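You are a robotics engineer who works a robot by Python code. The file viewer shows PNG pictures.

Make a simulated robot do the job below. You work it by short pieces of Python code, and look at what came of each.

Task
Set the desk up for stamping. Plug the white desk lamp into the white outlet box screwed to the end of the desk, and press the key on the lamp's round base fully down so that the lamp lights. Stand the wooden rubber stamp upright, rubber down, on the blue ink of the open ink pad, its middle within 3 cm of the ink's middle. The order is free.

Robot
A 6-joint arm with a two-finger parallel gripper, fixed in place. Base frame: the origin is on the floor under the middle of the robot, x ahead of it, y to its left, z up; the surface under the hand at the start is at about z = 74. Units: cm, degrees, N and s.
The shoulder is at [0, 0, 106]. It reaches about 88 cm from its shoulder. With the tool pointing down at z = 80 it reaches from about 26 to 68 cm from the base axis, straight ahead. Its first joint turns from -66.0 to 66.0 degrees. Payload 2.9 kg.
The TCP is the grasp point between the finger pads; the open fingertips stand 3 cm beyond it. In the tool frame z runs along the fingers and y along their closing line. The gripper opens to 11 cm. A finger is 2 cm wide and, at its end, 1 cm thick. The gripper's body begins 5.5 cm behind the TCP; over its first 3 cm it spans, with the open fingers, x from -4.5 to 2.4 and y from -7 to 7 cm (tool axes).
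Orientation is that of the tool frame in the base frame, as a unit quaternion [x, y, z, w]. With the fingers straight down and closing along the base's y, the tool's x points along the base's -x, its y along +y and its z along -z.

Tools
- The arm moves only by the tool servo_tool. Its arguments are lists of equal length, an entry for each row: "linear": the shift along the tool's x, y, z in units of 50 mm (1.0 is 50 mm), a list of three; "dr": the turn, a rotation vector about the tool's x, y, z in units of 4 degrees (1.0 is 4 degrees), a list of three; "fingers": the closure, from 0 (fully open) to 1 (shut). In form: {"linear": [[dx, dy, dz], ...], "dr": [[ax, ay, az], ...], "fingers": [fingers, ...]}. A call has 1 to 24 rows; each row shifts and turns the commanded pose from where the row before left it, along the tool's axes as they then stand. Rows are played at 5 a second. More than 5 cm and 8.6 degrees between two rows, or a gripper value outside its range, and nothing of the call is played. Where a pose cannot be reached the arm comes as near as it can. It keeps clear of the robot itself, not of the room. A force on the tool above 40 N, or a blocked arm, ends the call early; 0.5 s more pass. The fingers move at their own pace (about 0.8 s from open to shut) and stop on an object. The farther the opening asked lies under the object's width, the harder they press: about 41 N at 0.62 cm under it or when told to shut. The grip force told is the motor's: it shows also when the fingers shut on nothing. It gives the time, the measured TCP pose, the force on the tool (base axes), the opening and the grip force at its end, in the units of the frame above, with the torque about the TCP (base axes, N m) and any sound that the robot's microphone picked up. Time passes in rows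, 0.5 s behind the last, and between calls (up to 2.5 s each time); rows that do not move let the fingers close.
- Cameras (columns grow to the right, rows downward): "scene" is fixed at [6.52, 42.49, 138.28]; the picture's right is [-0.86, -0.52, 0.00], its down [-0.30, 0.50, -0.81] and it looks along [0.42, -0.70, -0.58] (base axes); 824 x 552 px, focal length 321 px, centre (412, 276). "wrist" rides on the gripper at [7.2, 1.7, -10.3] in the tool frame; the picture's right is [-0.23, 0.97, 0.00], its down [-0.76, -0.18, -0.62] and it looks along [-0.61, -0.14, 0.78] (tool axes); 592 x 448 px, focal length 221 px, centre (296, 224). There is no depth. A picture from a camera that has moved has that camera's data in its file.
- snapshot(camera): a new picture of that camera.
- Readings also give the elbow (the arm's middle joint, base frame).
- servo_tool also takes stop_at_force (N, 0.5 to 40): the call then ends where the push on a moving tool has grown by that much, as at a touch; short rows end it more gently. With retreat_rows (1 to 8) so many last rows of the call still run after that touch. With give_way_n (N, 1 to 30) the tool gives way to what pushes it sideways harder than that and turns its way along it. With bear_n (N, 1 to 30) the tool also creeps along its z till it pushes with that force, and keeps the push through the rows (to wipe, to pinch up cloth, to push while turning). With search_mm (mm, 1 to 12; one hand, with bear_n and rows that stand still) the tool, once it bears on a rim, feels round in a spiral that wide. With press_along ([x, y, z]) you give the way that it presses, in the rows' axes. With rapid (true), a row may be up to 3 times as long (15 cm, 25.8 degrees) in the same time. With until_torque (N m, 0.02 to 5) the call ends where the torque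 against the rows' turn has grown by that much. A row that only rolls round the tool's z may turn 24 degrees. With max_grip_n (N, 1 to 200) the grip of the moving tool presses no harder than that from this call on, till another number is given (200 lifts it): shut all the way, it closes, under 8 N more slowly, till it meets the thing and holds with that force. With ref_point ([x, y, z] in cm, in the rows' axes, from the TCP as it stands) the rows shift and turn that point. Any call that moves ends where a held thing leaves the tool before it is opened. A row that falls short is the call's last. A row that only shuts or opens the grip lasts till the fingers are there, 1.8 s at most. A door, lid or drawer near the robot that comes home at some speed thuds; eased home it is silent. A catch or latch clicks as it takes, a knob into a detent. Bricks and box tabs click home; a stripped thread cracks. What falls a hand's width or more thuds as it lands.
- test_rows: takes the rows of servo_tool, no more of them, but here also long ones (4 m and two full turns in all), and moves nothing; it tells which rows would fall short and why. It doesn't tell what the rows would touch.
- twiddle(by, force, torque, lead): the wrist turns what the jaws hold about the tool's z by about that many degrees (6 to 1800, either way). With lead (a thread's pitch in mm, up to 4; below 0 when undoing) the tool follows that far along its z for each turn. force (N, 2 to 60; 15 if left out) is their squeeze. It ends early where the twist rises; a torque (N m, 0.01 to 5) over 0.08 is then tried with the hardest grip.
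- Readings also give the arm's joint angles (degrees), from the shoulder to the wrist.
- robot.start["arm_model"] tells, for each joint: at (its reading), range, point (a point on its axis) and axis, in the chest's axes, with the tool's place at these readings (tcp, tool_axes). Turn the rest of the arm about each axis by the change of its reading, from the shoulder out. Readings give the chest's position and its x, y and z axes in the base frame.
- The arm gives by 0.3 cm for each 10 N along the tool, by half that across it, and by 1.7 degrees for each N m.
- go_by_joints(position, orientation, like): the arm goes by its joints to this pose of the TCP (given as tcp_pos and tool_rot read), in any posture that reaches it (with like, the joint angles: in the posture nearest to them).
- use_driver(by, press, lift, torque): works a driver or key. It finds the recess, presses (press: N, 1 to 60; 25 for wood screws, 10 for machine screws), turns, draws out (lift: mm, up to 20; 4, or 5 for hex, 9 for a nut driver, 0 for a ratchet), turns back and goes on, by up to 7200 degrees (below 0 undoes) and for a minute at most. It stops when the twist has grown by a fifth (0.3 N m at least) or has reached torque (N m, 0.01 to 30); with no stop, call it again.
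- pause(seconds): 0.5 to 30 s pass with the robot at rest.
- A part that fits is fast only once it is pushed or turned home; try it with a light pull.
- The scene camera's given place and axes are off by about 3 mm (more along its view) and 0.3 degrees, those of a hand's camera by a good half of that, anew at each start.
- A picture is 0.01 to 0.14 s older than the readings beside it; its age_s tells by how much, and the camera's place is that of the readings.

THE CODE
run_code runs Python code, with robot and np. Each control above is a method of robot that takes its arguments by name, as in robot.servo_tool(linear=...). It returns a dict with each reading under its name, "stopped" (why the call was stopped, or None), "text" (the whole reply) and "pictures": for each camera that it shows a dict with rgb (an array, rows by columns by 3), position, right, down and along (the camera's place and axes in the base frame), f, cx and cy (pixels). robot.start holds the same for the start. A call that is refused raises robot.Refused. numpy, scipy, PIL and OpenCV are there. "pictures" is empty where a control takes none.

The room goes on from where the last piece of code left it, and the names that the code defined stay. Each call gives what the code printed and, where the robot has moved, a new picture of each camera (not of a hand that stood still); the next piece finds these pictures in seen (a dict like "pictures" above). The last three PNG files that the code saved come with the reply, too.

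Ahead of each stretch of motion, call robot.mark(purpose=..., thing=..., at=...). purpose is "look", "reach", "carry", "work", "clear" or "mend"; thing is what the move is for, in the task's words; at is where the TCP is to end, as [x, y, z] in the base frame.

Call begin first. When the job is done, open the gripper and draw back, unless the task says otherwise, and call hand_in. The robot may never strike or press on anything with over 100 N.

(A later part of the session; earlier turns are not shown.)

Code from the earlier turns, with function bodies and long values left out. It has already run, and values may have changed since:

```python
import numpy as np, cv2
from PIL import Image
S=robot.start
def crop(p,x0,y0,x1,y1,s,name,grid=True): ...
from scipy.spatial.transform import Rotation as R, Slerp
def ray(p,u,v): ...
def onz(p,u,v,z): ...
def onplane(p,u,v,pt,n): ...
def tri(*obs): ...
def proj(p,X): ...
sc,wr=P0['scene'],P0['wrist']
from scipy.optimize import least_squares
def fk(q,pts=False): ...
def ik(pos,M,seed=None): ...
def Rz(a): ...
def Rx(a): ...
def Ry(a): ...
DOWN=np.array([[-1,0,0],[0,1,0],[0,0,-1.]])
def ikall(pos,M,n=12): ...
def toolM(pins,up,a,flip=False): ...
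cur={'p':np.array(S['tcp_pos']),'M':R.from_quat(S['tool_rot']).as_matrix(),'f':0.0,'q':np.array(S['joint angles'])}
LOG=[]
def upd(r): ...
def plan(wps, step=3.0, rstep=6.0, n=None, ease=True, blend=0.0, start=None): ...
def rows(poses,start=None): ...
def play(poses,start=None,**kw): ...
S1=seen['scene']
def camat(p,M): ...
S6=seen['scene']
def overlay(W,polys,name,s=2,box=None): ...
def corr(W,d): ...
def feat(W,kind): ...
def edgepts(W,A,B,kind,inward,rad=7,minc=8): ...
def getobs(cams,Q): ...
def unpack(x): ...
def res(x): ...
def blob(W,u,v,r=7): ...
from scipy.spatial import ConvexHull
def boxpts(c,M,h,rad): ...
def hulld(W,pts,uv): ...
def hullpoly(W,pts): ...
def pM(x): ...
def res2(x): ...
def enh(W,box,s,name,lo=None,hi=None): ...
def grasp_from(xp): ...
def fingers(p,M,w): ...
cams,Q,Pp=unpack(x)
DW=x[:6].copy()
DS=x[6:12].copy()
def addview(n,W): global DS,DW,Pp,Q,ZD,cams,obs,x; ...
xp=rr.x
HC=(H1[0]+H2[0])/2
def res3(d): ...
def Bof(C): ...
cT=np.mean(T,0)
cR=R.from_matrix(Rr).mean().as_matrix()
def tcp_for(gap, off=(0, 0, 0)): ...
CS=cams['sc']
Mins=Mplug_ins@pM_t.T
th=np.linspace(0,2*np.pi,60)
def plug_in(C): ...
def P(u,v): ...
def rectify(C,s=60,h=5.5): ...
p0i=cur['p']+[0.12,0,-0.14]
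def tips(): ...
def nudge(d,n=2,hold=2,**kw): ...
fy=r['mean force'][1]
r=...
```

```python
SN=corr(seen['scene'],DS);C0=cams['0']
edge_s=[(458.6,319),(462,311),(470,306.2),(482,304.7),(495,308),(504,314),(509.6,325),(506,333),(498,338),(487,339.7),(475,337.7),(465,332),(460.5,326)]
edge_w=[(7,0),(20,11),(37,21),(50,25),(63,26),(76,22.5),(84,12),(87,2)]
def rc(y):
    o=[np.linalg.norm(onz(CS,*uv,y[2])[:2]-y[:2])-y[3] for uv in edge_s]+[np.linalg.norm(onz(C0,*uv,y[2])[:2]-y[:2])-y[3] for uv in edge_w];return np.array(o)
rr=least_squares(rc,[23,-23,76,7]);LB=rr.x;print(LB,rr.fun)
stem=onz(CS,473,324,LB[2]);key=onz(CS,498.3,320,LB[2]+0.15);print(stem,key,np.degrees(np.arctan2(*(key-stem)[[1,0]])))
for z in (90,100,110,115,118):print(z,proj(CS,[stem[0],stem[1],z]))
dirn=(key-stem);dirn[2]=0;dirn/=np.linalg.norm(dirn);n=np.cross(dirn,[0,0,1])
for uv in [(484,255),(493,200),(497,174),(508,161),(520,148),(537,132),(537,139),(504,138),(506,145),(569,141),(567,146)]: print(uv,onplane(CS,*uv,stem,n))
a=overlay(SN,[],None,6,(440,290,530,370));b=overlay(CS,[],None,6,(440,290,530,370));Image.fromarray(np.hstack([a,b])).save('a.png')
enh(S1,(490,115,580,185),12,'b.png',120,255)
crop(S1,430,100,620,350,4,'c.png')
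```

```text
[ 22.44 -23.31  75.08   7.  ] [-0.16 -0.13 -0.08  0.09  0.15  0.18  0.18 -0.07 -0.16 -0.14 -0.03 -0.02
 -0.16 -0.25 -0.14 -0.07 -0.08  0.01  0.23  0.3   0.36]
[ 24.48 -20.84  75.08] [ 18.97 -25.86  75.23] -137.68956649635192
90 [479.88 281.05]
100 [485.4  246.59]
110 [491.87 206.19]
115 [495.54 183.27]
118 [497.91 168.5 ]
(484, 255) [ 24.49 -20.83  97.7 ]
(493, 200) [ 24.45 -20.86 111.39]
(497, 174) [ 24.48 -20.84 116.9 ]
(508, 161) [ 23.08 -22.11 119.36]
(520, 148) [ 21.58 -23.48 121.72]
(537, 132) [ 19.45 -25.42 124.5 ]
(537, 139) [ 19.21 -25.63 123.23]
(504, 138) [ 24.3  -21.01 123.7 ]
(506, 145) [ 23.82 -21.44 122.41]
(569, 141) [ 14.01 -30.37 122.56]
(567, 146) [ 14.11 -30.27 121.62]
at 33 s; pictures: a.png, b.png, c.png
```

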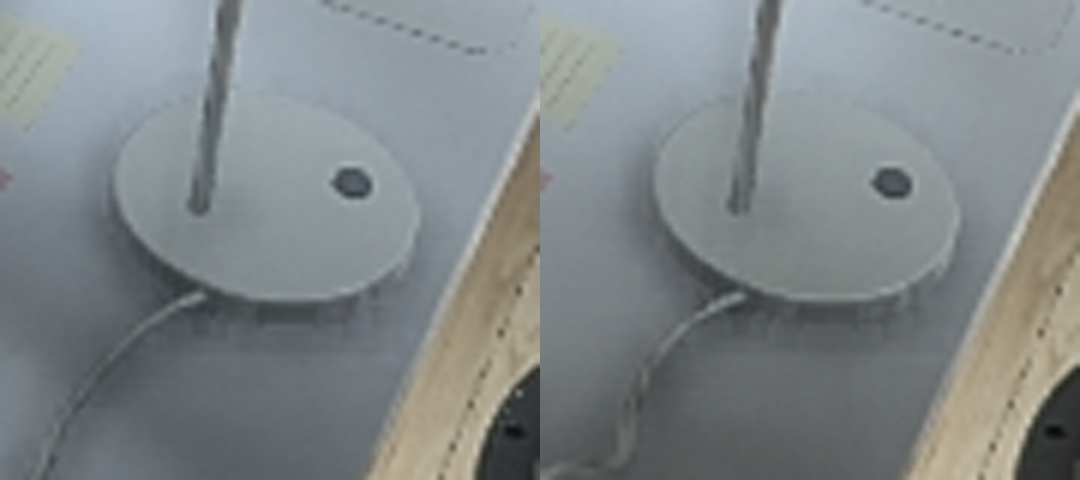

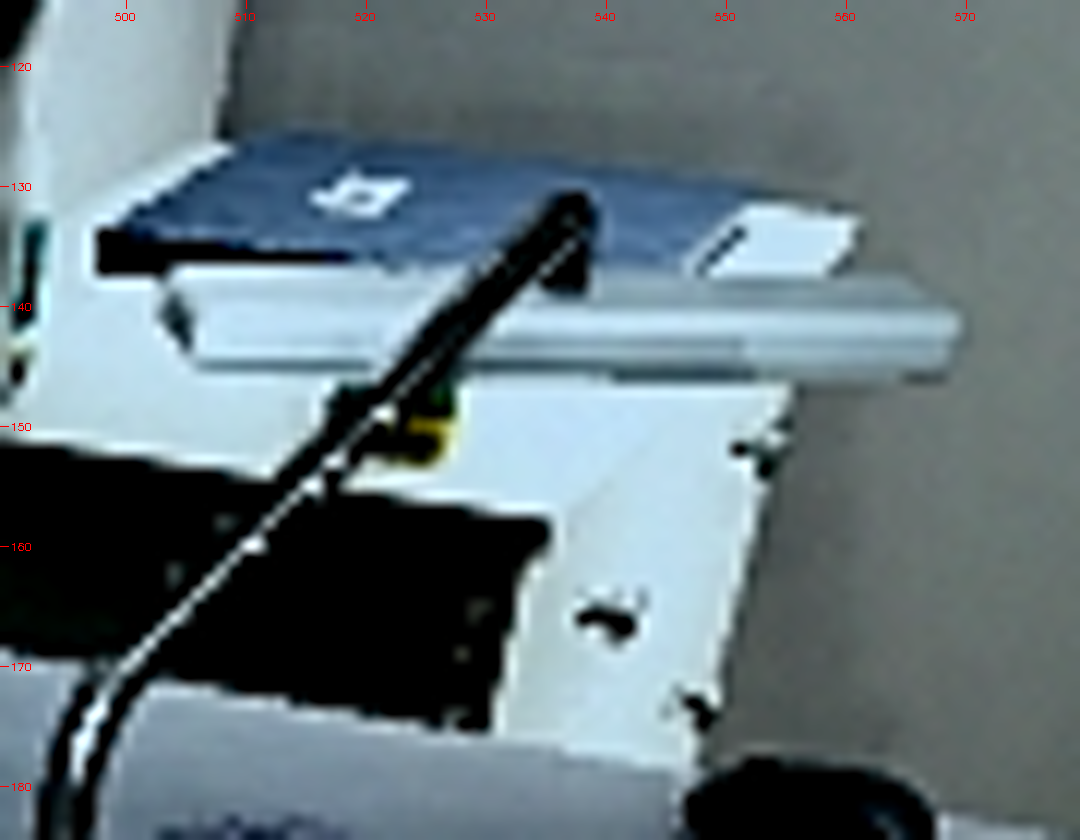

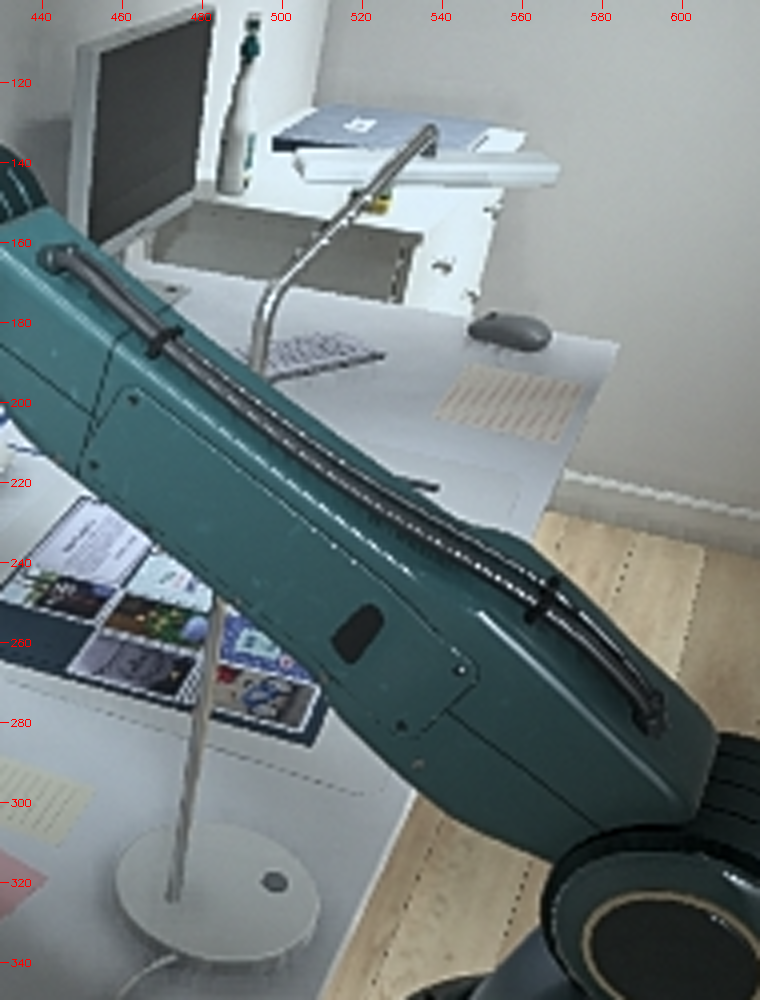

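```python
def seg(a,b,n): return np.linspace(np.array(a,float),np.array(b,float),n)
def lamp_model(stem):
    L=[np.c_[seg([*stem[:2],75.5],[*stem[:2],117],43),np.full(43,.6)]]
    o,d=ray(CS,537,141)
    for yy in (-25,-29,-34):
        hc=o+d*(yy-o[1])/d[1];ax=np.array([np.cos(np.radians(210)),np.sin(np.radians(210)),0])
        L.append(np.c_[seg([*stem[:2],117],hc+[0,0,2],10),np.full(10,.6)])
        L.append(np.c_[seg(hc-6*ax,hc+6*ax,13),np.full(13,1.7)])
    return np.vstack(L)
LM=lamp_model(stem)
def dseg(P,a,b):
    t=np.clip((P-a)@(b-a)/((b-a)@(b-a)),0,1);return np.linalg.norm(P-a-t[:,None]*(b-a),axis=1)
def dbox(Pt,lo,hi): return np.linalg.norm(np.maximum(0,np.maximum(np.array(lo)-Pt,Pt-np.array(hi))),axis=1)
PED=np.array([[0,0,z,r_] for z,r_ in [(70,7),(76,7),(82,7),(88,7),(100,7.5),(106,7.5)]]+[[8*np.cos(a),8*np.sin(a),94,2.5] for a in np.linspace(-2,2,20)])
def clear(q,O=None,hand_only=False):
    O=LM if O is None else O
    p,M,J=fk(q,True);P,r_=O[:,:3],O[:,3];Pt=(P-p)@M
    d={'wrist':dseg(P,J[4],J[5])-4.5,'neck':dseg(P,J[5],J[6])-4,'body':dbox(Pt,[-4.5,-7,-13],[2.8,7,-5.5]),'cam':dseg(Pt,np.array([3,1,-13.]),np.array([8,1.8,-11.5]))-3.2,'fing':dbox(Pt,[-1,-2,-5.5],[1,2,3])}
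    if not hand_only: d.update(upper=dseg(P,J[1],J[3])-5.5,elbow=np.linalg.norm(P-J[3],axis=1)-6.5,fore=dseg(P,J[3],J[4])-4.5)
    return {k:float((v-r_).min()) for k,v in d.items()}
# check the link radii against the picture
im=overlay(SN,[],None,2);p,M,J=fk(cur['q'],True)
for X,r_ in [(J[3],6.5),((J[1]+J[3])/2,5.5),((J[3]+J[4])/2,4.5),(J[4],4.5),(J[5],4.5),(J[6],4),(p+M@[8,1.8,-11.5],3.2)]+[(o[:3],o[3]) for o in PED]+[(o[:3],o[3]) for o in LM[::3]]:
    u=proj(SN,X)*2;cv2.circle(im,(int(u[0]),int(u[1])),int(2*r_*321/((X-SN['position'])@SN['along'])),(255,0,0),1)
Image.fromarray(im[200:950,600:1350]).save('a.png')
def oriM(tilt,az,yaw):
    ax=np.array([np.sin(np.radians(az)),-np.cos(np.radians(az)),0])
    return R.from_rotvec(ax*np.radians(tilt)).as_matrix()@Rz(yaw)@DOWN
out=[]
for tilt in (15,25,32,40):
    for az in (-110,-95,-80,-65,-50):
        M=oriM(tilt,az,0);pos=key-3*M[:,2]+[0,0,.5]
        q,e=ik(pos,M,[35,50,0,135,20,-10,0])
        if e>.05: print(tilt,az,'no',round(e,1));continue
        row=[]
        for yaw in range(-180,180,30):
            qq=q.copy();qq[6]=(q[6]-yaw+180)%360-180
            c=clear(qq);row.append(round(min(c['body'],c['cam'],min(clear(qq,PED,True).values())),1))
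        print(tilt,az,q.round(),{k:round(c[k],1) for k in('upper','elbow','fore','wrist','neck')},row)
```

```text
15 -110 [ 41.  46.   0. 138.  14.  -9. -39.] {'upper': 0.2, 'elbow': -0.7, 'fore': -2.5, 'wrist': -2.5, 'neck': -1.1} [-1.5, -3.5, -1.9, -0.6, -0.6, -0.6, -0.6, -0.6, -0.6, -0.6, -0.6, -0.6]
15 -95 [ 43.  46.   0. 140.  12. -16. -41.] {'upper': 0.1, 'elbow': -0.8, 'fore': -2.3, 'wrist': -1.2, 'neck': 0.5} [-1.5, -3.4, -1.0, -0.6, -0.6, -0.6, 0.1, -0.1, -0.6, -0.6, -0.6, -0.2]
15 -80 [ 46.  46.   0. 142.   9. -21. -44.] {'upper': -0.1, 'elbow': -1.0, 'fore': -2.5, 'wrist': 0.2, 'neck': 1.7} [-1.2, -3.2, -0.2, -0.6, -0.6, -0.6, 0.8, 0.8, -0.6, -0.6, -0.6, 0.2]
15 -65 [ 50.  46.   0. 143.   4. -24. -49.] {'upper': -0.7, 'elbow': -1.7, 'fore': -2.8, 'wrist': 2.0, 'neck': 2.8} [-0.8, -3.2, 0.3, -0.6, -0.6, -0.6, 1.3, 1.8, -0.4, -0.6, -0.6, 0.7]
15 -50 [ 55.  46.   0. 144.  -1. -25. -55.] {'upper': -0.8, 'elbow': -1.7, 'fore': -3.0, 'wrist': 3.9, 'neck': 3.8} [-0.1, -3.3, 0.6, -0.3, 0.1, -0.5, 1.9, 2.6, 0.5, -0.5, 0.1, 1.0]
25 -110 [ 31.  50.   0. 140.  25. -14. -26.] {'upper': 0.6, 'elbow': -0.4, 'fore': 0.4, 'wrist': -0.4, 'neck': -1.1} [-3.5, -2.0, -0.6, -0.6, -0.6, -0.6, -0.6, -0.6, -0.6, -0.6, -0.9, -2.4]
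25 -95 [ 34.  50.   0. 144.  24. -25. -25.] {'upper': -0.4, 'elbow': -1.4, 'fore': -0.6, 'wrist': 1.2, 'neck': 0.7} [-3.4, -1.2, -0.6, -0.6, -0.6, -0.6, -0.2, -0.6, -0.6, -0.6, -0.6, -1.6]
25 -80 [ 38.  51.   0. 147.  20. -35. -29.] {'upper': -2.0, 'elbow': -3.0, 'fore': -2.3, 'wrist': 1.8, 'neck': 2.4} [-3.6, -0.8, -0.6, -0.6, -0.6, -0.5, 1.0, -0.2, -0.6, -0.6, -0.6, -0.4]
25 -65 no 0.8
25 -50 no 1.0
32 -110 [ 25.  54.   0. 140.  33. -14. -17.] {'upper': 2.8, 'elbow': 1.9, 'fore': 3.6, 'wrist': 1.5, 'neck': -0.5} [-1.8, -0.6, -0.6, -0.6, -0.6, -0.6, -0.6, -0.6, -0.6, -0.6, -2.1, -3.4]
32 -95 [ 26.  55.   0. 145.  34. -28. -12.] {'upper': 1.9, 'elbow': 1.0, 'fore': 2.8, 'wrist': 3.3, 'neck': 1.4} [-1.9, -0.6, -0.6, -0.6, -0.6, -0.6, -0.4, -0.6, -0.6, -0.6, -0.6, -3.0]
32 -80 no 1.1
32 -65 no 2.3
32 -50 no 2.5
40 -110 [ 18.  59.   0. 139.  41. -12.  -7.] {'upper': 6.4, 'elbow': 5.7, 'fore': 7.3, 'wrist': 3.8, 'neck': 0.7} [-0.6, -0.6, -0.6, -0.6, -0.6, -0.6, -0.6, -0.6, -0.6, -0.7, -3.5, -1.8]
40 -95 [ 18.  62.   0. 146.  46. -29.   5.] {'upper': 6.4, 'elbow': 6.0, 'fore': 7.2, 'wrist': 5.5, 'neck': 2.6} [-0.1, -0.6, -0.6, -0.6, -0.6, -0.5, -0.6, -0.6, -0.6, -0.6, -1.2, -2.8]
40 -80 no 1.9
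40 -65 no 3.6
40 -50 no 3.9
at 33 s; pictures: a.png
```

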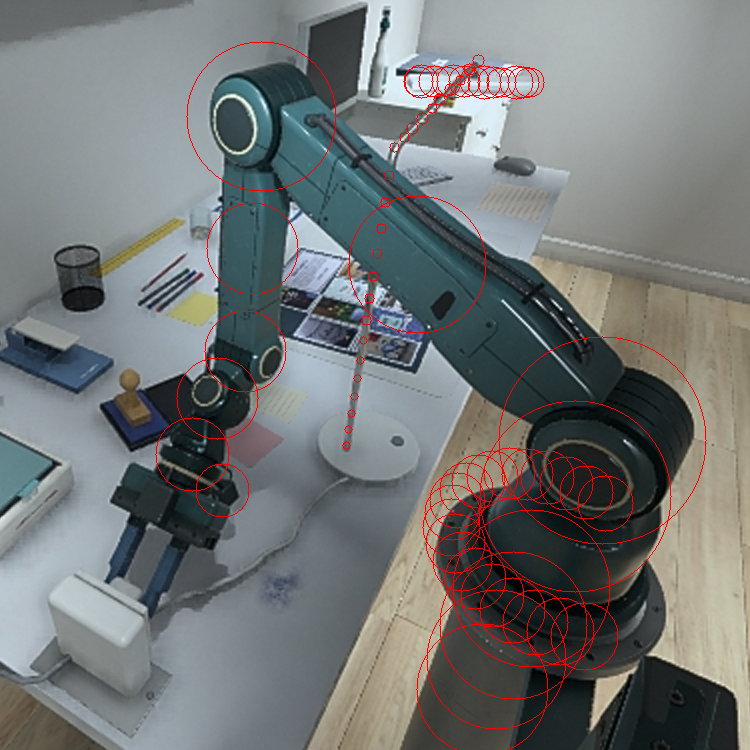

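```python
CT=dict(position=cT,right=cR[:,0],down=cR[:,1],along=cR[:,2],f=221.3,cx=295.5,cy=223.5)
print([onplane(CT,*uv,[0,0,-5.5],[0,0,1]) for uv in [(133,279),(463,233)]],[onplane(CT,*uv,[2.4,0,0],[1,0,0]) for uv in [(133,279),(463,233),(98,338),(511,285)]])
def boxpoly(p,M,lo,hi):
    lo,hi=np.array(lo),np.array(hi);V=lambda i,j,k:p+M@np.array([[lo,hi][i][0],[lo,hi][j][1],[lo,hi][k][2]])
    return [[V(0,0,k),V(1,0,k),V(1,1,k),V(0,1,k)] for k in(0,1)]+[[V(i,j,0),V(i,j,1)] for i in(0,1) for j in(0,1)]
def handview(Sx,r_,boxes,s=6,h=55):
    C=corr(Sx,DS);p=np.array(r_['tcp_pos']);M=R.from_quat(r_['tool_rot']).as_matrix();u=proj(C,p-9*M[:,2]).astype(int)
    return overlay(C,sum([boxpoly(p,M,*b) for b in boxes],[]),None,s,(u[0]-h,u[1]-h,u[0]+h,u[1]+h))
bx=[([-4.5,-5.3,-8.5],[2.4,5.3,-5.5])]
Image.fromarray(np.hstack([handview(sc,S,[],5,70),handview(sc,S,bx,5,70)])).save('a.png')
Image.fromarray(np.hstack([handview(seen['scene'],LOG[-1],[]),handview(seen['scene'],LOG[-1],bx)])).save('b.png')
Image.fromarray(np.hstack([handview(S6,LOG[5],[]),handview(S6,LOG[5],bx)])).save('c.png')
SI=seen['scene'];RI=LOG[-1]
```

```text
[array([ 2.44, -5.41, -5.5 ]), array([ 2.1,  5.7, -5.5])] [array([ 2.4 , -5.47, -5.46]), array([ 2.4 ,  5.48, -5.78]), array([ 2.4 , -5.23, -7.58]), array([ 2.4 ,  5.49, -7.55])]
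at 33 s; pictures: a.png, b.png, c.png
```

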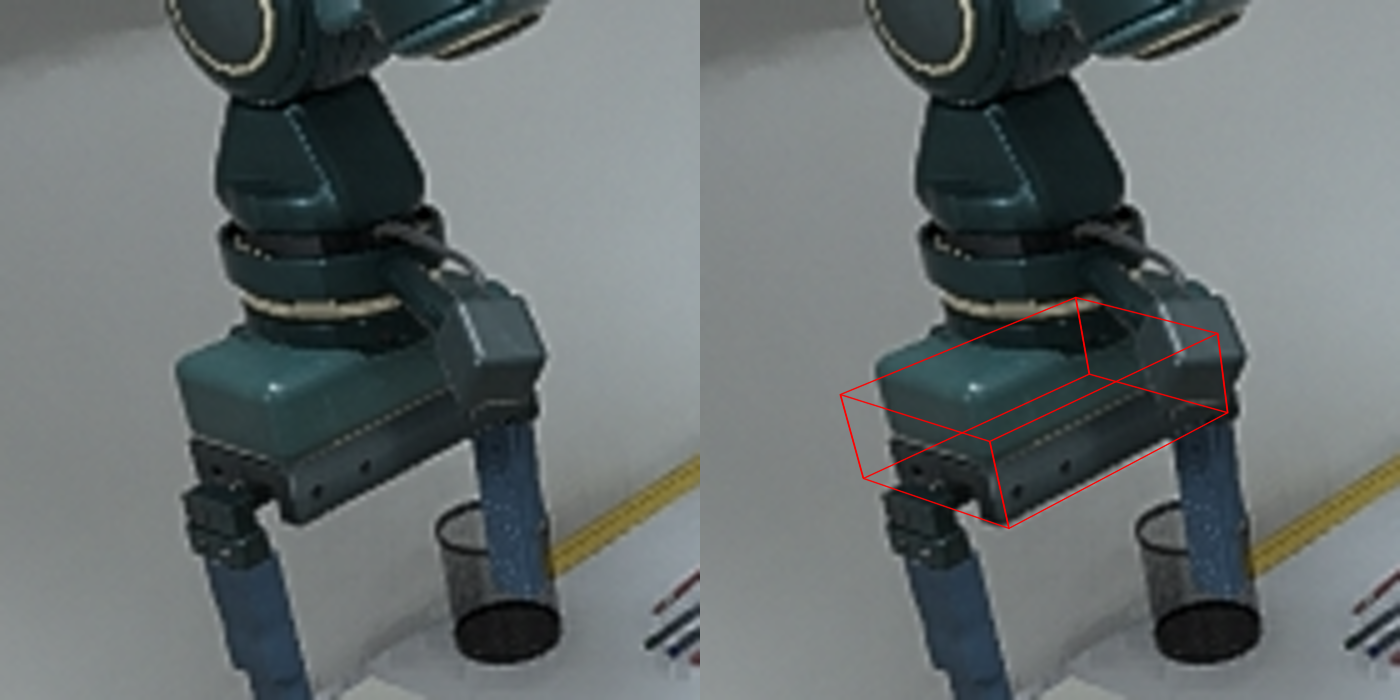

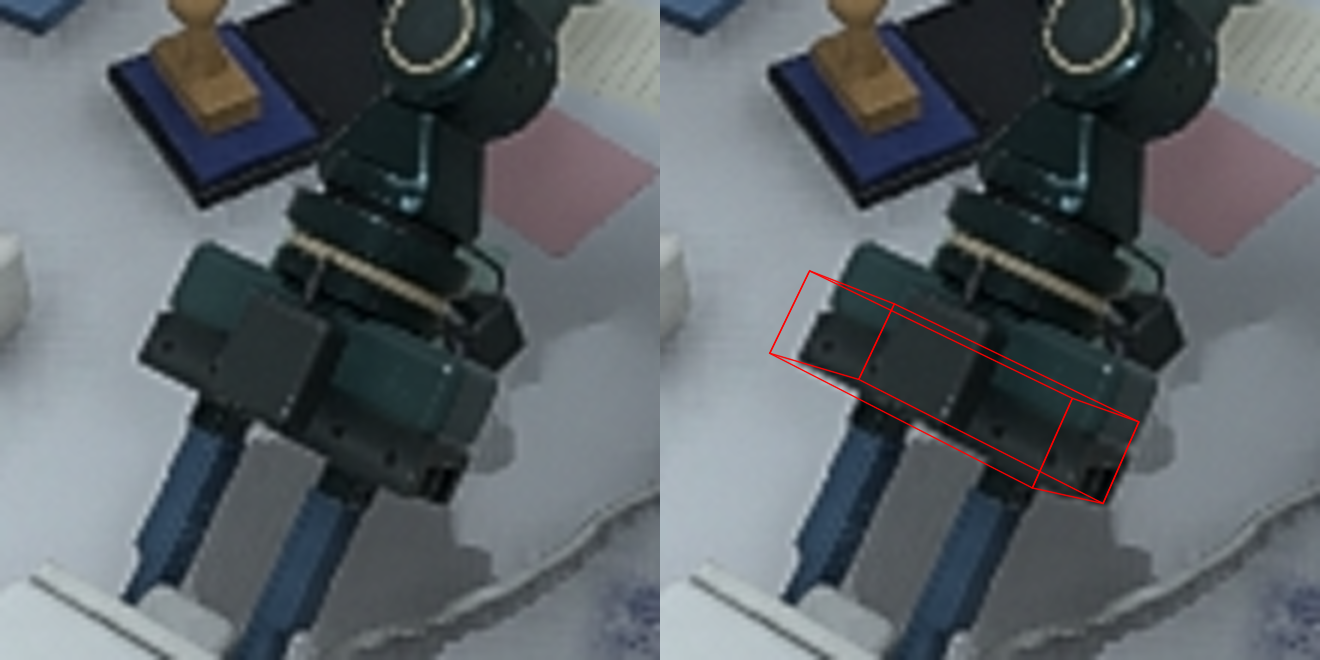

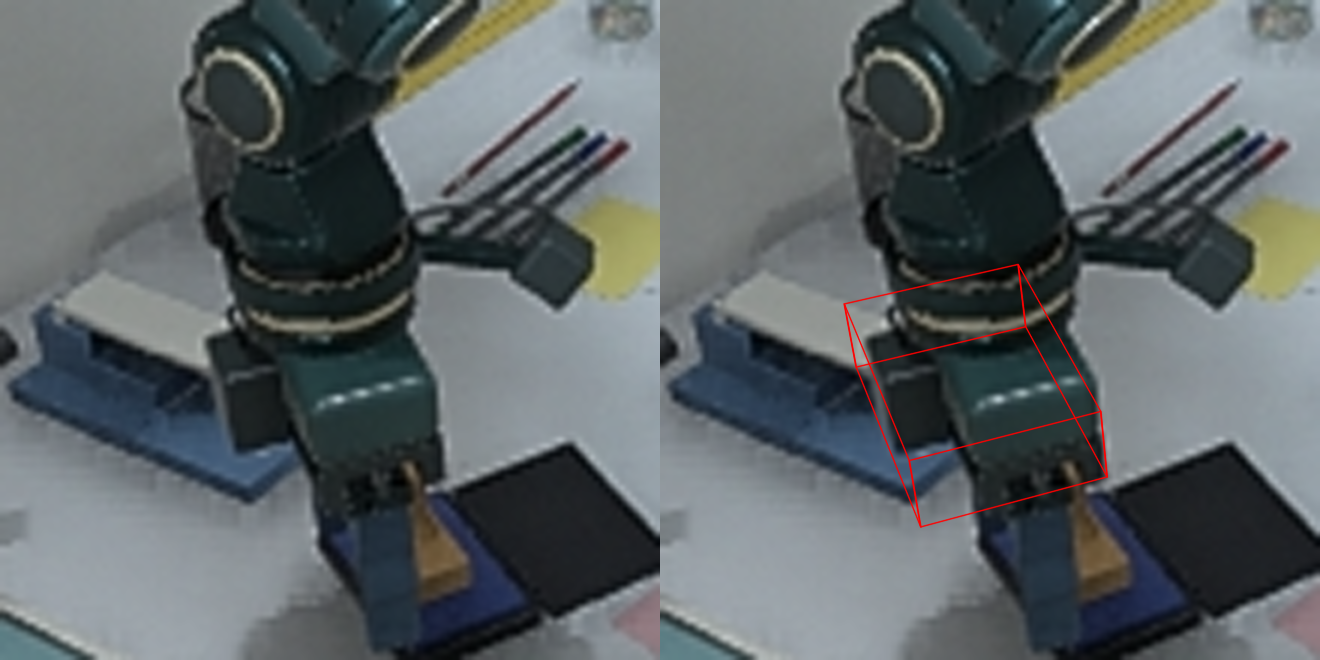

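```python
from scipy.spatial import cKDTree
hb=np.array([[a,b,c] for a in(-2.4,2.4) for b in(-5.5,5.5) for c in(-10.3,-5.5)]+[[-4.5,b,c] for b in(-1.8,1.8) for c in(-10.2,-5.8)])
HE=ConvexHull(hb).equations
def dcyl(Pt,rad,z0,z1): return np.hypot(np.maximum(0,np.hypot(Pt[:,0],Pt[:,1])-rad),np.maximum(0,np.maximum(z0-Pt[:,2],Pt[:,2]-z1)))
def clear(q,O=None,hand_only=False):
    O=LM if O is None else O
    p,M,J=fk(q,True);P,r_=O[:,:3],O[:,3];Pt=(P-p)@M
    d={'wrist':dseg(P,J[4],J[5])-4,'neck':dcyl(Pt,3.6,-19,-10),'body':np.maximum((Pt@HE[:,:3].T+HE[:,3]).max(1),dbox(Pt,[-4.5,-5.5,-10.3],[2.4,5.5,-5.5])),'cam':dseg(Pt,np.array([3,.7,-12.8]),np.array([8.3,2,-11.7]))-2.4,'fing':dbox(Pt,[-1.2,-2,-5.5],[1.2,2,3])}
    if not hand_only: d.update(upper=dseg(P,J[1],J[3])-4.8,elbow=np.linalg.norm(P-J[3],axis=1)-5.6,fore=dseg(P,J[3],J[4])-3.8)
    return {k:float((v-r_).min()) for k,v in d.items()}
PED=np.array([[0,0,z,r_] for z,r_ in [(70,7),(76,7),(82,7),(88,7),(94,7),(100,7),(106,7)]]+[[9*np.cos(a),9*np.sin(a),92,2] for a in np.linspace(-2,2,20)])
for tilt in (35,40,45,50,55):
    for az in (-110,-105,-100,-95,-90):
        M=oriM(tilt,az,0);pos=key-3*M[:,2]+[0,0,1.0]
        q,e=ik(pos,M,[25,55,0,140,35,-20,0])
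        if e>.05: print(tilt,az,'no',round(e,1));continue
        row=[]
        for yaw in range(-180,180,10):
            qq=q.copy();qq[6]=(q[6]-yaw+180)%360-180
            c=clear(qq);row.append((round(min(c['body'],c['cam'],min(clear(qq,PED,True).values())),1),yaw,round(qq[6])))
        print(tilt,az,q.round(),{k:round(c[k],1) for k in('upper','elbow','fore','wrist','neck')},sorted(row)[::-1][:5])
```

```text
35 -110 [ 22.  54.   0. 140.  36. -13. -13.] {'upper': 4.8, 'elbow': 4.2, 'fore': 5.7, 'wrist': 2.9, 'neck': -0.5} [(-0.2, -180, 167), (-0.5, -170, 157), (-0.6, 100, -113), (-0.6, 90, -103), (-0.6, 80, -93)]
35 -105 [ 22.  55.   0. 142.  37. -18. -11.] {'upper': 4.8, 'elbow': 4.1, 'fore': 5.6, 'wrist': 3.5, 'neck': 0.1} [(-0.1, -170, 159), (-0.2, -180, 169), (-0.4, -160, 149), (-0.6, 110, -121), (-0.6, 100, -111)]
35 -100 [ 23.  55.   0. 144.  38. -23.  -8.] {'upper': 4.6, 'elbow': 3.9, 'fore': 5.5, 'wrist': 4.1, 'neck': 0.7} [(0.4, -170, 162), (-0.1, -160, 152), (-0.2, -180, 172), (-0.5, -10, 2), (-0.6, 120, -128)]
35 -95 [ 23.  56.   0. 146.  38. -28.  -6.] {'upper': 4.2, 'elbow': 3.6, 'fore': 5.2, 'wrist': 4.7, 'neck': 1.3} [(0.5, -160, 154), (0.5, -170, 164), (-0.1, -10, 4), (-0.2, 0, -6), (-0.3, 10, -16)]
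35 -90 no 0.3
40 -110 [ 18.  58.   0. 140.  41. -12.  -7.] {'upper': 7.1, 'elbow': 6.5, 'fore': 8.0, 'wrist': 4.4, 'neck': -0.1} [(-0.0, 170, -177), (-0.2, 160, -167), (-0.5, -180, 173), (-0.6, 90, -97), (-0.6, 80, -87)]
40 -105 [ 18.  58.   0. 142.  42. -17.  -4.] {'upper': 7.2, 'elbow': 6.7, 'fore': 8.1, 'wrist': 4.9, 'neck': 0.5} [(0.2, 170, -174), (0.1, -180, 176), (-0.5, 160, -164), (-0.6, 100, -104), (-0.6, 90, -94)]
40 -100 [ 18.  59.   0. 144.  44. -23.   0.] {'upper': 7.3, 'elbow': 6.8, 'fore': 8.0, 'wrist': 5.5, 'neck': 1.2} [(0.8, -180, -180), (0.2, -170, 170), (0.1, 170, -170), (-0.5, -10, 10), (-0.6, 110, -110)]
40 -95 [ 18.  61.   0. 146.  45. -28.   4.] {'upper': 7.2, 'elbow': 6.8, 'fore': 7.9, 'wrist': 6.1, 'neck': 1.8} [(0.8, -170, 174), (0.7, -180, -176), (0.1, -160, 164), (-0.0, -10, 14), (-0.1, 170, -166)]
40 -90 no 0.6
45 -110 [ 14.  61.   0. 139.  45. -10.  -2.] {'upper': 9.1, 'elbow': 9.1, 'fore': 10.0, 'wrist': 5.7, 'neck': 0.6} [(0.5, 160, -162), (0.1, 150, -152), (-0.3, 170, -172), (-0.6, 140, -142), (-0.6, 90, -92)]
45 -105 [ 13.  62.   0. 141.  47. -15.   3.] {'upper': 9.3, 'elbow': 9.5, 'fore': 10.2, 'wrist': 6.2, 'neck': 1.2} [(0.6, 170, -167), (0.5, 160, -157), (-0.2, 150, -147), (-0.2, -180, -177), (-0.6, 100, -97)]
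45 -100 [ 13.  63.   0. 144.  49. -21.   8.] {'upper': 9.4, 'elbow': 9.8, 'fore': 10.4, 'wrist': 6.8, 'neck': 1.9} [(1.1, 170, -162), (0.6, -180, -172), (0.3, 160, -152), (-0.2, -170, 178), (-0.5, -10, 18)]
45 -95 [ 13.  65.   0. 146.  52. -27.  13.] {'upper': 9.4, 'elbow': 9.9, 'fore': 10.4, 'wrist': 7.4, 'neck': 2.5} [(1.6, -180, -167), (0.9, 170, -157), (0.7, -170, -177), (-0.0, 160, -147), (0.0, -10, 23)]
45 -90 no 0.6
50 -110 [ 10.  64.   0. 137.  50.  -7.   3.] {'upper': 10.7, 'elbow': 11.4, 'fore': 11.7, 'wrist': 7.0, 'neck': 1.4} [(0.5, 160, -157), (0.4, 150, -147), (0.2, 140, -137), (-0.5, 170, -167), (-0.6, 130, -127)]
50 -105 [ 10.  66.   0. 140.  51. -12.   8.] {'upper': 11.1, 'elbow': 11.8, 'fore': 12.1, 'wrist': 7.5, 'neck': 1.9} [(1.0, 160, -152), (0.7, 150, -142), (0.6, 170, -162), (-0.2, 140, -132), (-0.3, -180, -172)]
50 -100 [  9.  67.   0. 143.  54. -18.  14.] {'upper': 11.4, 'elbow': 12.2, 'fore': 12.4, 'wrist': 8.1, 'neck': 2.5} [(1.6, 170, -156), (1.3, 160, -146), (0.7, -180, -166), (0.3, 150, -136), (-0.1, -170, -176)]
50 -95 [  9.  69.   0. 145.  57. -24.  21.] {'upper': 11.5, 'elbow': 12.6, 'fore': 12.5, 'wrist': 8.6, 'neck': 3.2} [(1.9, 170, -149), (1.6, -180, -159), (1.0, 160, -139), (0.7, -170, -169), (0.3, 110, -89)]
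50 -90 no 0.3
55 -110 [  7.  68.   0. 136.  53.  -4.   6.] {'upper': 12.2, 'elbow': 13.3, 'fore': 13.3, 'wrist': 8.2, 'neck': 2.1} [(0.5, 160, -154), (0.5, 150, -144), (0.4, 140, -134), (0.2, 130, -124), (-0.4, 170, -164)]
55 -105 [  6.  69.   0. 139.  55.  -9.  13.] {'upper': 12.7, 'elbow': 13.9, 'fore': 13.7, 'wrist': 8.7, 'neck': 2.7} [(1.1, 160, -147), (1.1, 150, -137), (0.8, 140, -127), (0.6, 170, -157), (-0.3, 130, -117)]
55 -100 [  5.  71.   0. 141.  58. -15.  20.] {'upper': 13.1, 'elbow': 14.5, 'fore': 14.1, 'wrist': 9.2, 'neck': 3.3} [(1.7, 160, -140), (1.6, 170, -150), (1.3, 150, -130), (0.6, -180, -160), (0.2, 140, -120)]
55 -95 [  5.  74.   0. 144.  61. -20.  27.] {'upper': 13.4, 'elbow': 15.0, 'fore': 14.4, 'wrist': 9.8, 'neck': 3.9} [(2.2, 170, -143), (1.9, 160, -133), (1.6, -180, -153), (0.9, 150, -123), (0.8, -170, -163)]
55 -90 [  4.  77.   0. 147.  65. -26.  36.] {'upper': 13.6, 'elbow': 15.5, 'fore': 14.6, 'wrist': 10.4, 'neck': 4.5} [(2.6, 170, -134), (2.5, -180, -144), (1.6, 160, -124), (1.6, -170, -154), (1.1, -20, 56)]
at 33 s; pictures: none, as the robot has not moved
```

```python
from scipy.optimize import minimize
def lowcorner(M):
    c=np.array([[a,b,2.9] for a in(-.9,.9) for b in(-.9,.9)]);return c[np.argmin((c@M.T)[:,2])]
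HP=np.vstack([hb,[[a,b,3] for a in(-1,1) for b in(-1,1)]])
def lowz(q):
    p,M=fk(q);z=(p+HP@M.T)[:,2];return z[:-4].min(),z[-4:].min(),(p+M@[8.3,2,-11.7])[2]-2.4
for tilt,az,yaw in [(48,-95,172),(50,-95,170),(52,-94,170),(52,-94,165),(52,-92,170),(54,-93,170),(54,-93,165),(54,-91,168)]:
    M=oriM(tilt,az,yaw);lc=lowcorner(M);print(tilt,az,yaw,lc,'edge slope',round(np.degrees(np.arcsin(M[2,0])),1))
    for off in ([0,0,0],[0,0,1.5],[0.3,3,2.5],[1,7,3.5]):
        q,e=ik(key+off-M@lc,M,[10,70,0,144,57,-22,-149]);c=clear(q);k=min(c,key=c.get)
        print('   ',off,q.round(1),round(e,2),k,round(c[k],1),round(min(clear(q,PED,True).values()),1),np.round(lowz(q),1))
```

```text
48 -95 172 [-0.9 -0.9  2.9] edge slope 2.2
    [0, 0, 0] [  12.    67.3    0.   143.6   54.4  -24.8 -157. ] 0.0 body 1.2 8.4 [77.4 75.1 85.1]
    [0, 0, 1.5] [  12.    64.2    0.   145.1   53.9  -24.  -158.3] 0.0 body 1.2 8.4 [78.9 76.6 86.6]
    [0.3, 3, 2.5] [   4.7   62.4    0.   147.    51.7  -18.7 -154.1] 0.15 body 1.3 7.8 [79.8 77.5 87.5]
    [1, 7, 3.5] [  -5.    59.6    0.   147.    48.    -9.6 -150.7] 0.52 fing 1.8 8.3 [80.7 78.4 88.3]
50 -95 170 [-0.9 -0.9  2.9] edge slope 3.8
    [0, 0, 0] [  10.3   68.9    0.   143.3   56.5  -23.8 -151.9] 0.0 body 1.3 8.2 [77.  75.1 85. ]
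    [0, 0, 1.5] [  10.4   65.9    0.   144.9   56.   -23.  -153.2] 0.0 body 1.3 8.1 [78.5 76.6 86.5]
    [0.3, 3, 2.5] [   3.    64.1    0.   147.    53.6  -17.9 -149.1] 0.05 body 1.6 7.5 [79.5 77.6 87.5]
    [1, 7, 3.5] [  -6.6   61.2    0.   147.    49.4   -8.9 -146.1] 0.38 fing 2.0 8.0 [80.4 78.5 88.3]
52 -94 170 [-0.9 -0.9  2.9] edge slope 4.7
    [0, 0, 0] [   8.6   71.1    0.   143.5   59.   -23.7 -147.7] 0.0 body 1.4 7.8 [76.7 75.1 84.8]
    [0, 0, 1.5] [   8.7   68.1    0.   145.2   58.6  -23.1 -148.9] 0.0 body 1.4 7.7 [78.2 76.6 86.3]
    [0.3, 3, 2.5] [   1.2   66.2    0.   147.    55.7  -17.5 -145.4] 0.11 body 1.8 7.2 [79.1 77.5 87.3]
    [1, 7, 3.5] [  -8.5   63.1    0.   147.    51.1   -8.5 -142.9] 0.39 fing 2.0 7.6 [80.  78.5 88.1]
52 -94 165 [-0.9 -0.9  2.9] edge slope 8.6
    [0, 0, 0] [   8.7   71.1    0.   143.7   59.2  -23.8 -142.6] 0.0 cam 1.4 7.7 [76.6 75.1 85.4]
    [0, 0, 1.5] [   8.8   68.1    0.   145.4   58.7  -23.2 -143.8] 0.0 cam 1.4 7.6 [78.1 76.6 86.9]
    [0.3, 3, 2.5] [   1.3   66.1    0.   147.    55.7  -17.4 -140.5] 0.18 fing 2.1 7.2 [79.  77.5 87.8]
    [1, 7, 3.5] [  -8.4   63.     0.   147.    51.1   -8.4 -138. ] 0.46 fing 2.0 7.6 [79.9 78.4 88.7]
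52 -92 170 [-0.9 -0.9  2.9] edge slope 6.3
    [0, 0, 0] [   8.6   72.     0.   144.6   60.6  -26.  -144.6] 0.0 body 1.7 7.2 [76.6 75.1 85.1]
    [0, 0, 1.5] [   8.6   69.     0.   146.3   60.1  -25.5 -145.8] 0.0 body 1.7 7.1 [78.1 76.6 86.6]
    [0.3, 3, 2.5] [   1.    66.9    0.   147.    56.4  -18.4 -143.7] 0.53 body 1.7 7.0 [78.9 77.4 87.3]
    [1, 7, 3.5] [  -8.9   63.8    0.   147.    51.7   -9.2 -141.3] 0.81 fing 1.8 7.5 [79.8 78.3 88.1]
54 -93 170 [-0.9 -0.9  2.9] edge slope 5.7
    [0, 0, 0] [   7.    73.2    0.   143.6   61.6  -23.4 -143.5] 0.0 body 1.6 7.4 [76.3 75.1 84.6]
    [0, 0, 1.5] [   7.    70.3    0.   145.4   61.2  -22.9 -144.6] 0.0 body 1.6 7.2 [77.8 76.6 86.1]
    [0.3, 3, 2.5] [  -0.6   68.3    0.   147.    57.7  -17.1 -141.6] 0.15 body 2.0 6.8 [78.8 77.5 87.1]
    [1, 7, 3.5] [ -10.3   65.     0.   147.    52.7   -8.1 -139.6] 0.39 fing 2.0 7.3 [79.7 78.5 87.9]
54 -93 165 [-0.9 -0.9  2.9] edge slope 9.7
    [0, 0, 0] [   7.1   73.2    0.   143.8   61.7  -23.6 -138.4] 0.0 body 1.7 7.3 [76.3 75.1 85.3]
    [0, 0, 1.5] [   7.1   70.3    0.   145.5   61.3  -23.1 -139.4] 0.0 body 1.7 7.1 [77.8 76.6 86.8]
    [0.3, 3, 2.5] [  -0.5   68.3    0.   147.    57.7  -17.  -136.7] 0.22 fing 2.1 6.8 [78.7 77.5 87.6]
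    [1, 7, 3.5] [ -10.3   65.     0.   147.    52.7   -8.  -134.7] 0.46 fing 2.0 7.3 [79.6 78.4 88.5]
54 -91 168 [-0.9 -0.9  2.9] edge slope 8.9
    [0, 0, 0] [   6.9   74.3    0.   144.8   63.4  -25.8 -138.1] 0.0 body 1.9 6.7 [76.3 75.1 85.1]
    [0, 0, 1.5] [   7.    71.4    0.   146.6   62.9  -25.4 -139.2] 0.0 body 1.9 6.5 [77.8 76.6 86.6]
    [0.3, 3, 2.5] [  -0.8   69.1    0.   147.    58.6  -17.9 -137.8] 0.61 fing 2.0 6.7 [78.5 77.4 87.2]
    [1, 7, 3.5] [ -10.7   65.8    0.   147.    53.4   -8.7 -135.9] 0.84 fing 1.8 7.1 [79.4 78.3 88.1]
at 33 s; pictures: none, as the robot has not moved
```

```python
Mk=oriM(53,-93,170);cp=np.array([-0.45,-0.9,2.9])
pr=cur['p']-4.5*Mins[:,2]+[0,0,0.3];q_ret,e=ik(pr,Mins,cur['q']);print(q_ret,e)
Ml=oriM(48,-101,163);q_look,e=ik(np.array([21.3,-14,79.5])-Ml@cp,Ml,[0,60,0,144,45,0,-149]);print(q_look,e)
def bez(Qs,t):
    Qs=[np.array(a,float) for a in Qs]
    while len(Qs)>1:Qs=[a*(1-t)+b*t for a,b in zip(Qs[:-1],Qs[1:])]
    return Qs[0]
c1=q_ret+(q_look-q_ret)/3+[4,-22,0,0,0,0,0];c2=q_ret+2*(q_look-q_ret)/3+[-5,-20,0,4,0,0,0]
def resample(fun,step=3.0,rstep=7.2,f=(1,1)):
    ts=np.linspace(0,1,60);W=[fun(t) for t in ts]
    return plan([(p,M,f[0]+(f[1]-f[0])*min(1,t*1.5)) for (p,M),t in zip(W[1:],ts[1:])],step=step,rstep=rstep,start=(W[0][0],W[0][1],f[0]))
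sw=resample(lambda t:fk(bez([q_ret,c1,c2,q_look],t)),f=(0.5,1))
q=q_ret;print(len(sw))
for p,M,f in sw:
    q,e=ik(p,M,q);c=clear(q);k=min(c,key=c.get)
    print((p+3*M[:,2]).round(1),q.round(),k,round(c[k],1),round(min(clear(q,PED,True).values()),1),np.round(lowz(q),1),round(f,2))
p,M=fk(q_look);print(proj(camat(p,M),[key,stem]))
ret=[(cur['p'],cur['M'],0.5)]+plan([(pr,Mins,0.5)],step=1.8,start=(cur['p'],cur['M'],0.5))
qh,e=ik(key+[0,0,1.3]-Mk@cp,Mk,q_look);ph,Mh=fk(qh)
print(robot.test_rows(**rows([ret[-1]]+sw[1::2]+[sw[-1],(ph,Mh,1),(ph-[0,0,1.8],Mh,1)]))['text'])
```

```text
[  18.15   54.15    0.    126.23  -51.61   14.19 -101.45] 3.4598362142385638e-12
[ -14.26   55.27    0.    144.49   42.37    4.14 -142.58] 3.28227364765013e-14
19
[34.  12.  82.2] [  18.   53.    0.  127.  -50.   14. -102.] elbow 6.6 17.6 [85.6 81.4 82.5] 0.51
[34.  11.2 82. ] [  17.   51.    0.  127.  -46.   14. -104.] elbow 7.3 17.5 [85.8 81.2 83.5] 0.54
[33.8 10.  81.7] [  15.   47.    0.  129.  -40.   13. -106.] elbow 8.6 17.2 [86.1 80.9 84.8] 0.59
[33.4  8.8 81.3] [  13.   45.    0.  130.  -34.   12. -109.] elbow 10.1 16.6 [86.3 80.6 86.1] 0.64
[32.7  7.5 80.8] [  11.   42.    0.  131.  -28.   12. -112.] fore 11.4 15.8 [86.5 80.2 87.2] 0.69
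[31.9  6.1 80.3] [   9.   41.    0.  133.  -22.   11. -114.] fore 12.6 14.9 [86.7 79.8 88.2] 0.73
[30.8  4.7 79.8] [   6.   40.    0.  134.  -16.   10. -117.] cam 12.7 13.8 [86.9 79.4 89. ] 0.78
[29.7  3.1 79.2] [   4.   39.    0.  136.  -10.   10. -120.] cam 12.5 12.7 [87.  79.  89.6] 0.83
[28.5  1.5 78.8] [   1.   39.    0.  137.   -4.    9. -122.] cam 12.3 11.6 [86.8 78.7 90.1] 0.88
[27.3 -0.2 78.4] [  -1.   39.    0.  138.    1.    9. -125.] cam 12.1 10.7 [86.2 78.3 90.5] 0.92
[26.2 -2.  78.2] [  -3.   40.    0.  139.    7.    8. -127.] cam 12.0 10.3 [85.6 78.  90.8] 0.97
[25.2 -3.9 78.1] [  -5.   41.    0.  140.   12.    7. -129.] cam 11.9 10.3 [84.7 77.8 90.9] 1.0
[24.2 -5.7 78.1] [  -7.   43.    0.  141.   18.    7. -132.] cam 11.8 10.2 [84.  77.7 91. ] 1.0
[23.4 -7.6 78.3] [  -9.   45.    0.  142.   23.    6. -134.] fing 10.6 9.8 [83.3 77.8 90.9] 1.0
[22.7 -9.5 78.6] [ -11.   47.    0.  143.   28.    6. -136.] fing 8.9 9.4 [82.7 78.  90.8] 1.0
[ 22.2 -11.3  79. ] [ -12.   50.    0.  144.   33.    5. -138.] fing 7.3 8.8 [82.2 78.3 90.6] 1.0
[ 21.8 -13.1  79.6] [ -13.   52.    0.  144.   38.    5. -140.] fing 5.8 8.4 [81.9 78.8 90.2] 1.0
[ 21.6 -14.2  79.9] [ -14.   54.    0.  144.   41.    4. -142.] fing 4.9 8.2 [81.7 79.1 89.9] 1.0
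[ 21.5 -14.8  80.1] [ -14.   55.    0.  144.   42.    4. -143.] fing 4.5 8.3 [81.6 79.3 89.7] 1.0
[[330.83 124.67]
 [276.67 102.37]]
every row is in reach
at 33 s; pictures: scene, wrist
```

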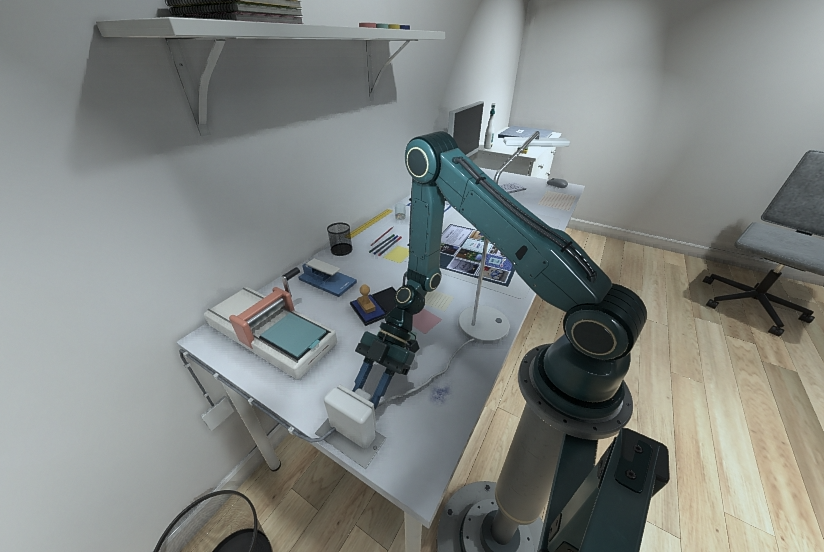

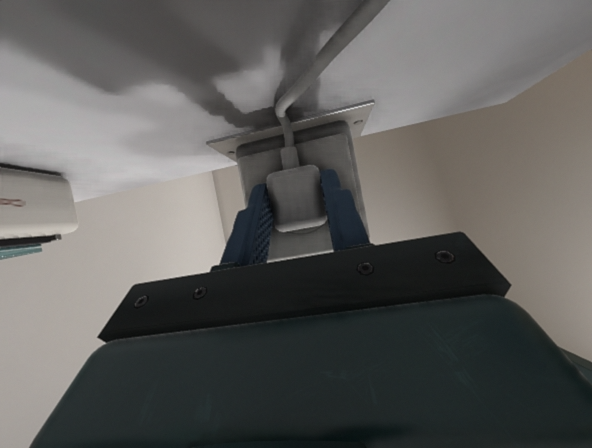

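```python
robot.mark(purpose='clear',thing='plug of the white desk lamp',at=pr.tolist())
r=play(ret)
W11=robot.snapshot(camera='wrist')['pictures']['wrist']
crop(W11,200,60,400,260,5,'a.png')
assert r['stopped'] is None and np.linalg.norm(r['force'])<3
c1=q_ret+(q_look-q_ret)/3+[4,-26,0,0,0,0,0];c2=q_ret+2*(q_look-q_ret)/3+[-5,-25,0,4,0,0,0]
sw=resample(lambda t:fk(bez([q_ret,c1,c2,q_look],t)),rstep=6.6,f=(0.5,1))
robot.mark(purpose='reach',thing="key on the lamp's round base",at=fk(q_look)[0].tolist())
r=play(sw)
W12=robot.snapshot(camera='wrist')['pictures']['wrist'];C12=corr(W12,DW)
circ=lambda c,r_:np.array(c)+r_*np.c_[np.cos(th),np.sin(th),0*th]
_=overlay(C12,[circ(LB[:3],7),circ(key,.85),[stem,stem+[0,0,15]]],'b.png',4,(130,20,420,240))
```

```text
time: 35.0 | tcp_pos: [33.95, 9.91, 83.98] | tool_rot: [0.633, -0.633, -0.318, -0.312] | force: [0.1, -0.1, -0.1] | ft_torque: [0.01, 0.04, -0.01] | width: 5.5 | grip_force: 0.1 | joint angles: [18.2, 54.1, 0.0, 126.0, -51.4, 14.6, -101.1] | joints allow a turn about the tool's z of: [270.0, -70.0] | stopped: None
time: 39.6 | tcp_pos: [21.63, -12.55, 82.24] | tool_rot: [0.903, -0.138, -0.017, 0.406] | force: [0.3, 1.3, 0.1] | ft_torque: [-0.01, 0.03, -0.02] | width: 0.01 | grip_force: 31.7 | joint angles: [-14.3, 55.1, 0.0, 144.9, 42.1, 4.1, -142.1] | joints allow a turn about the tool's z of: [310.0, -30.0] | stopped: None
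at 40 s; pictures: scene, wrist, a.png, b.png
```

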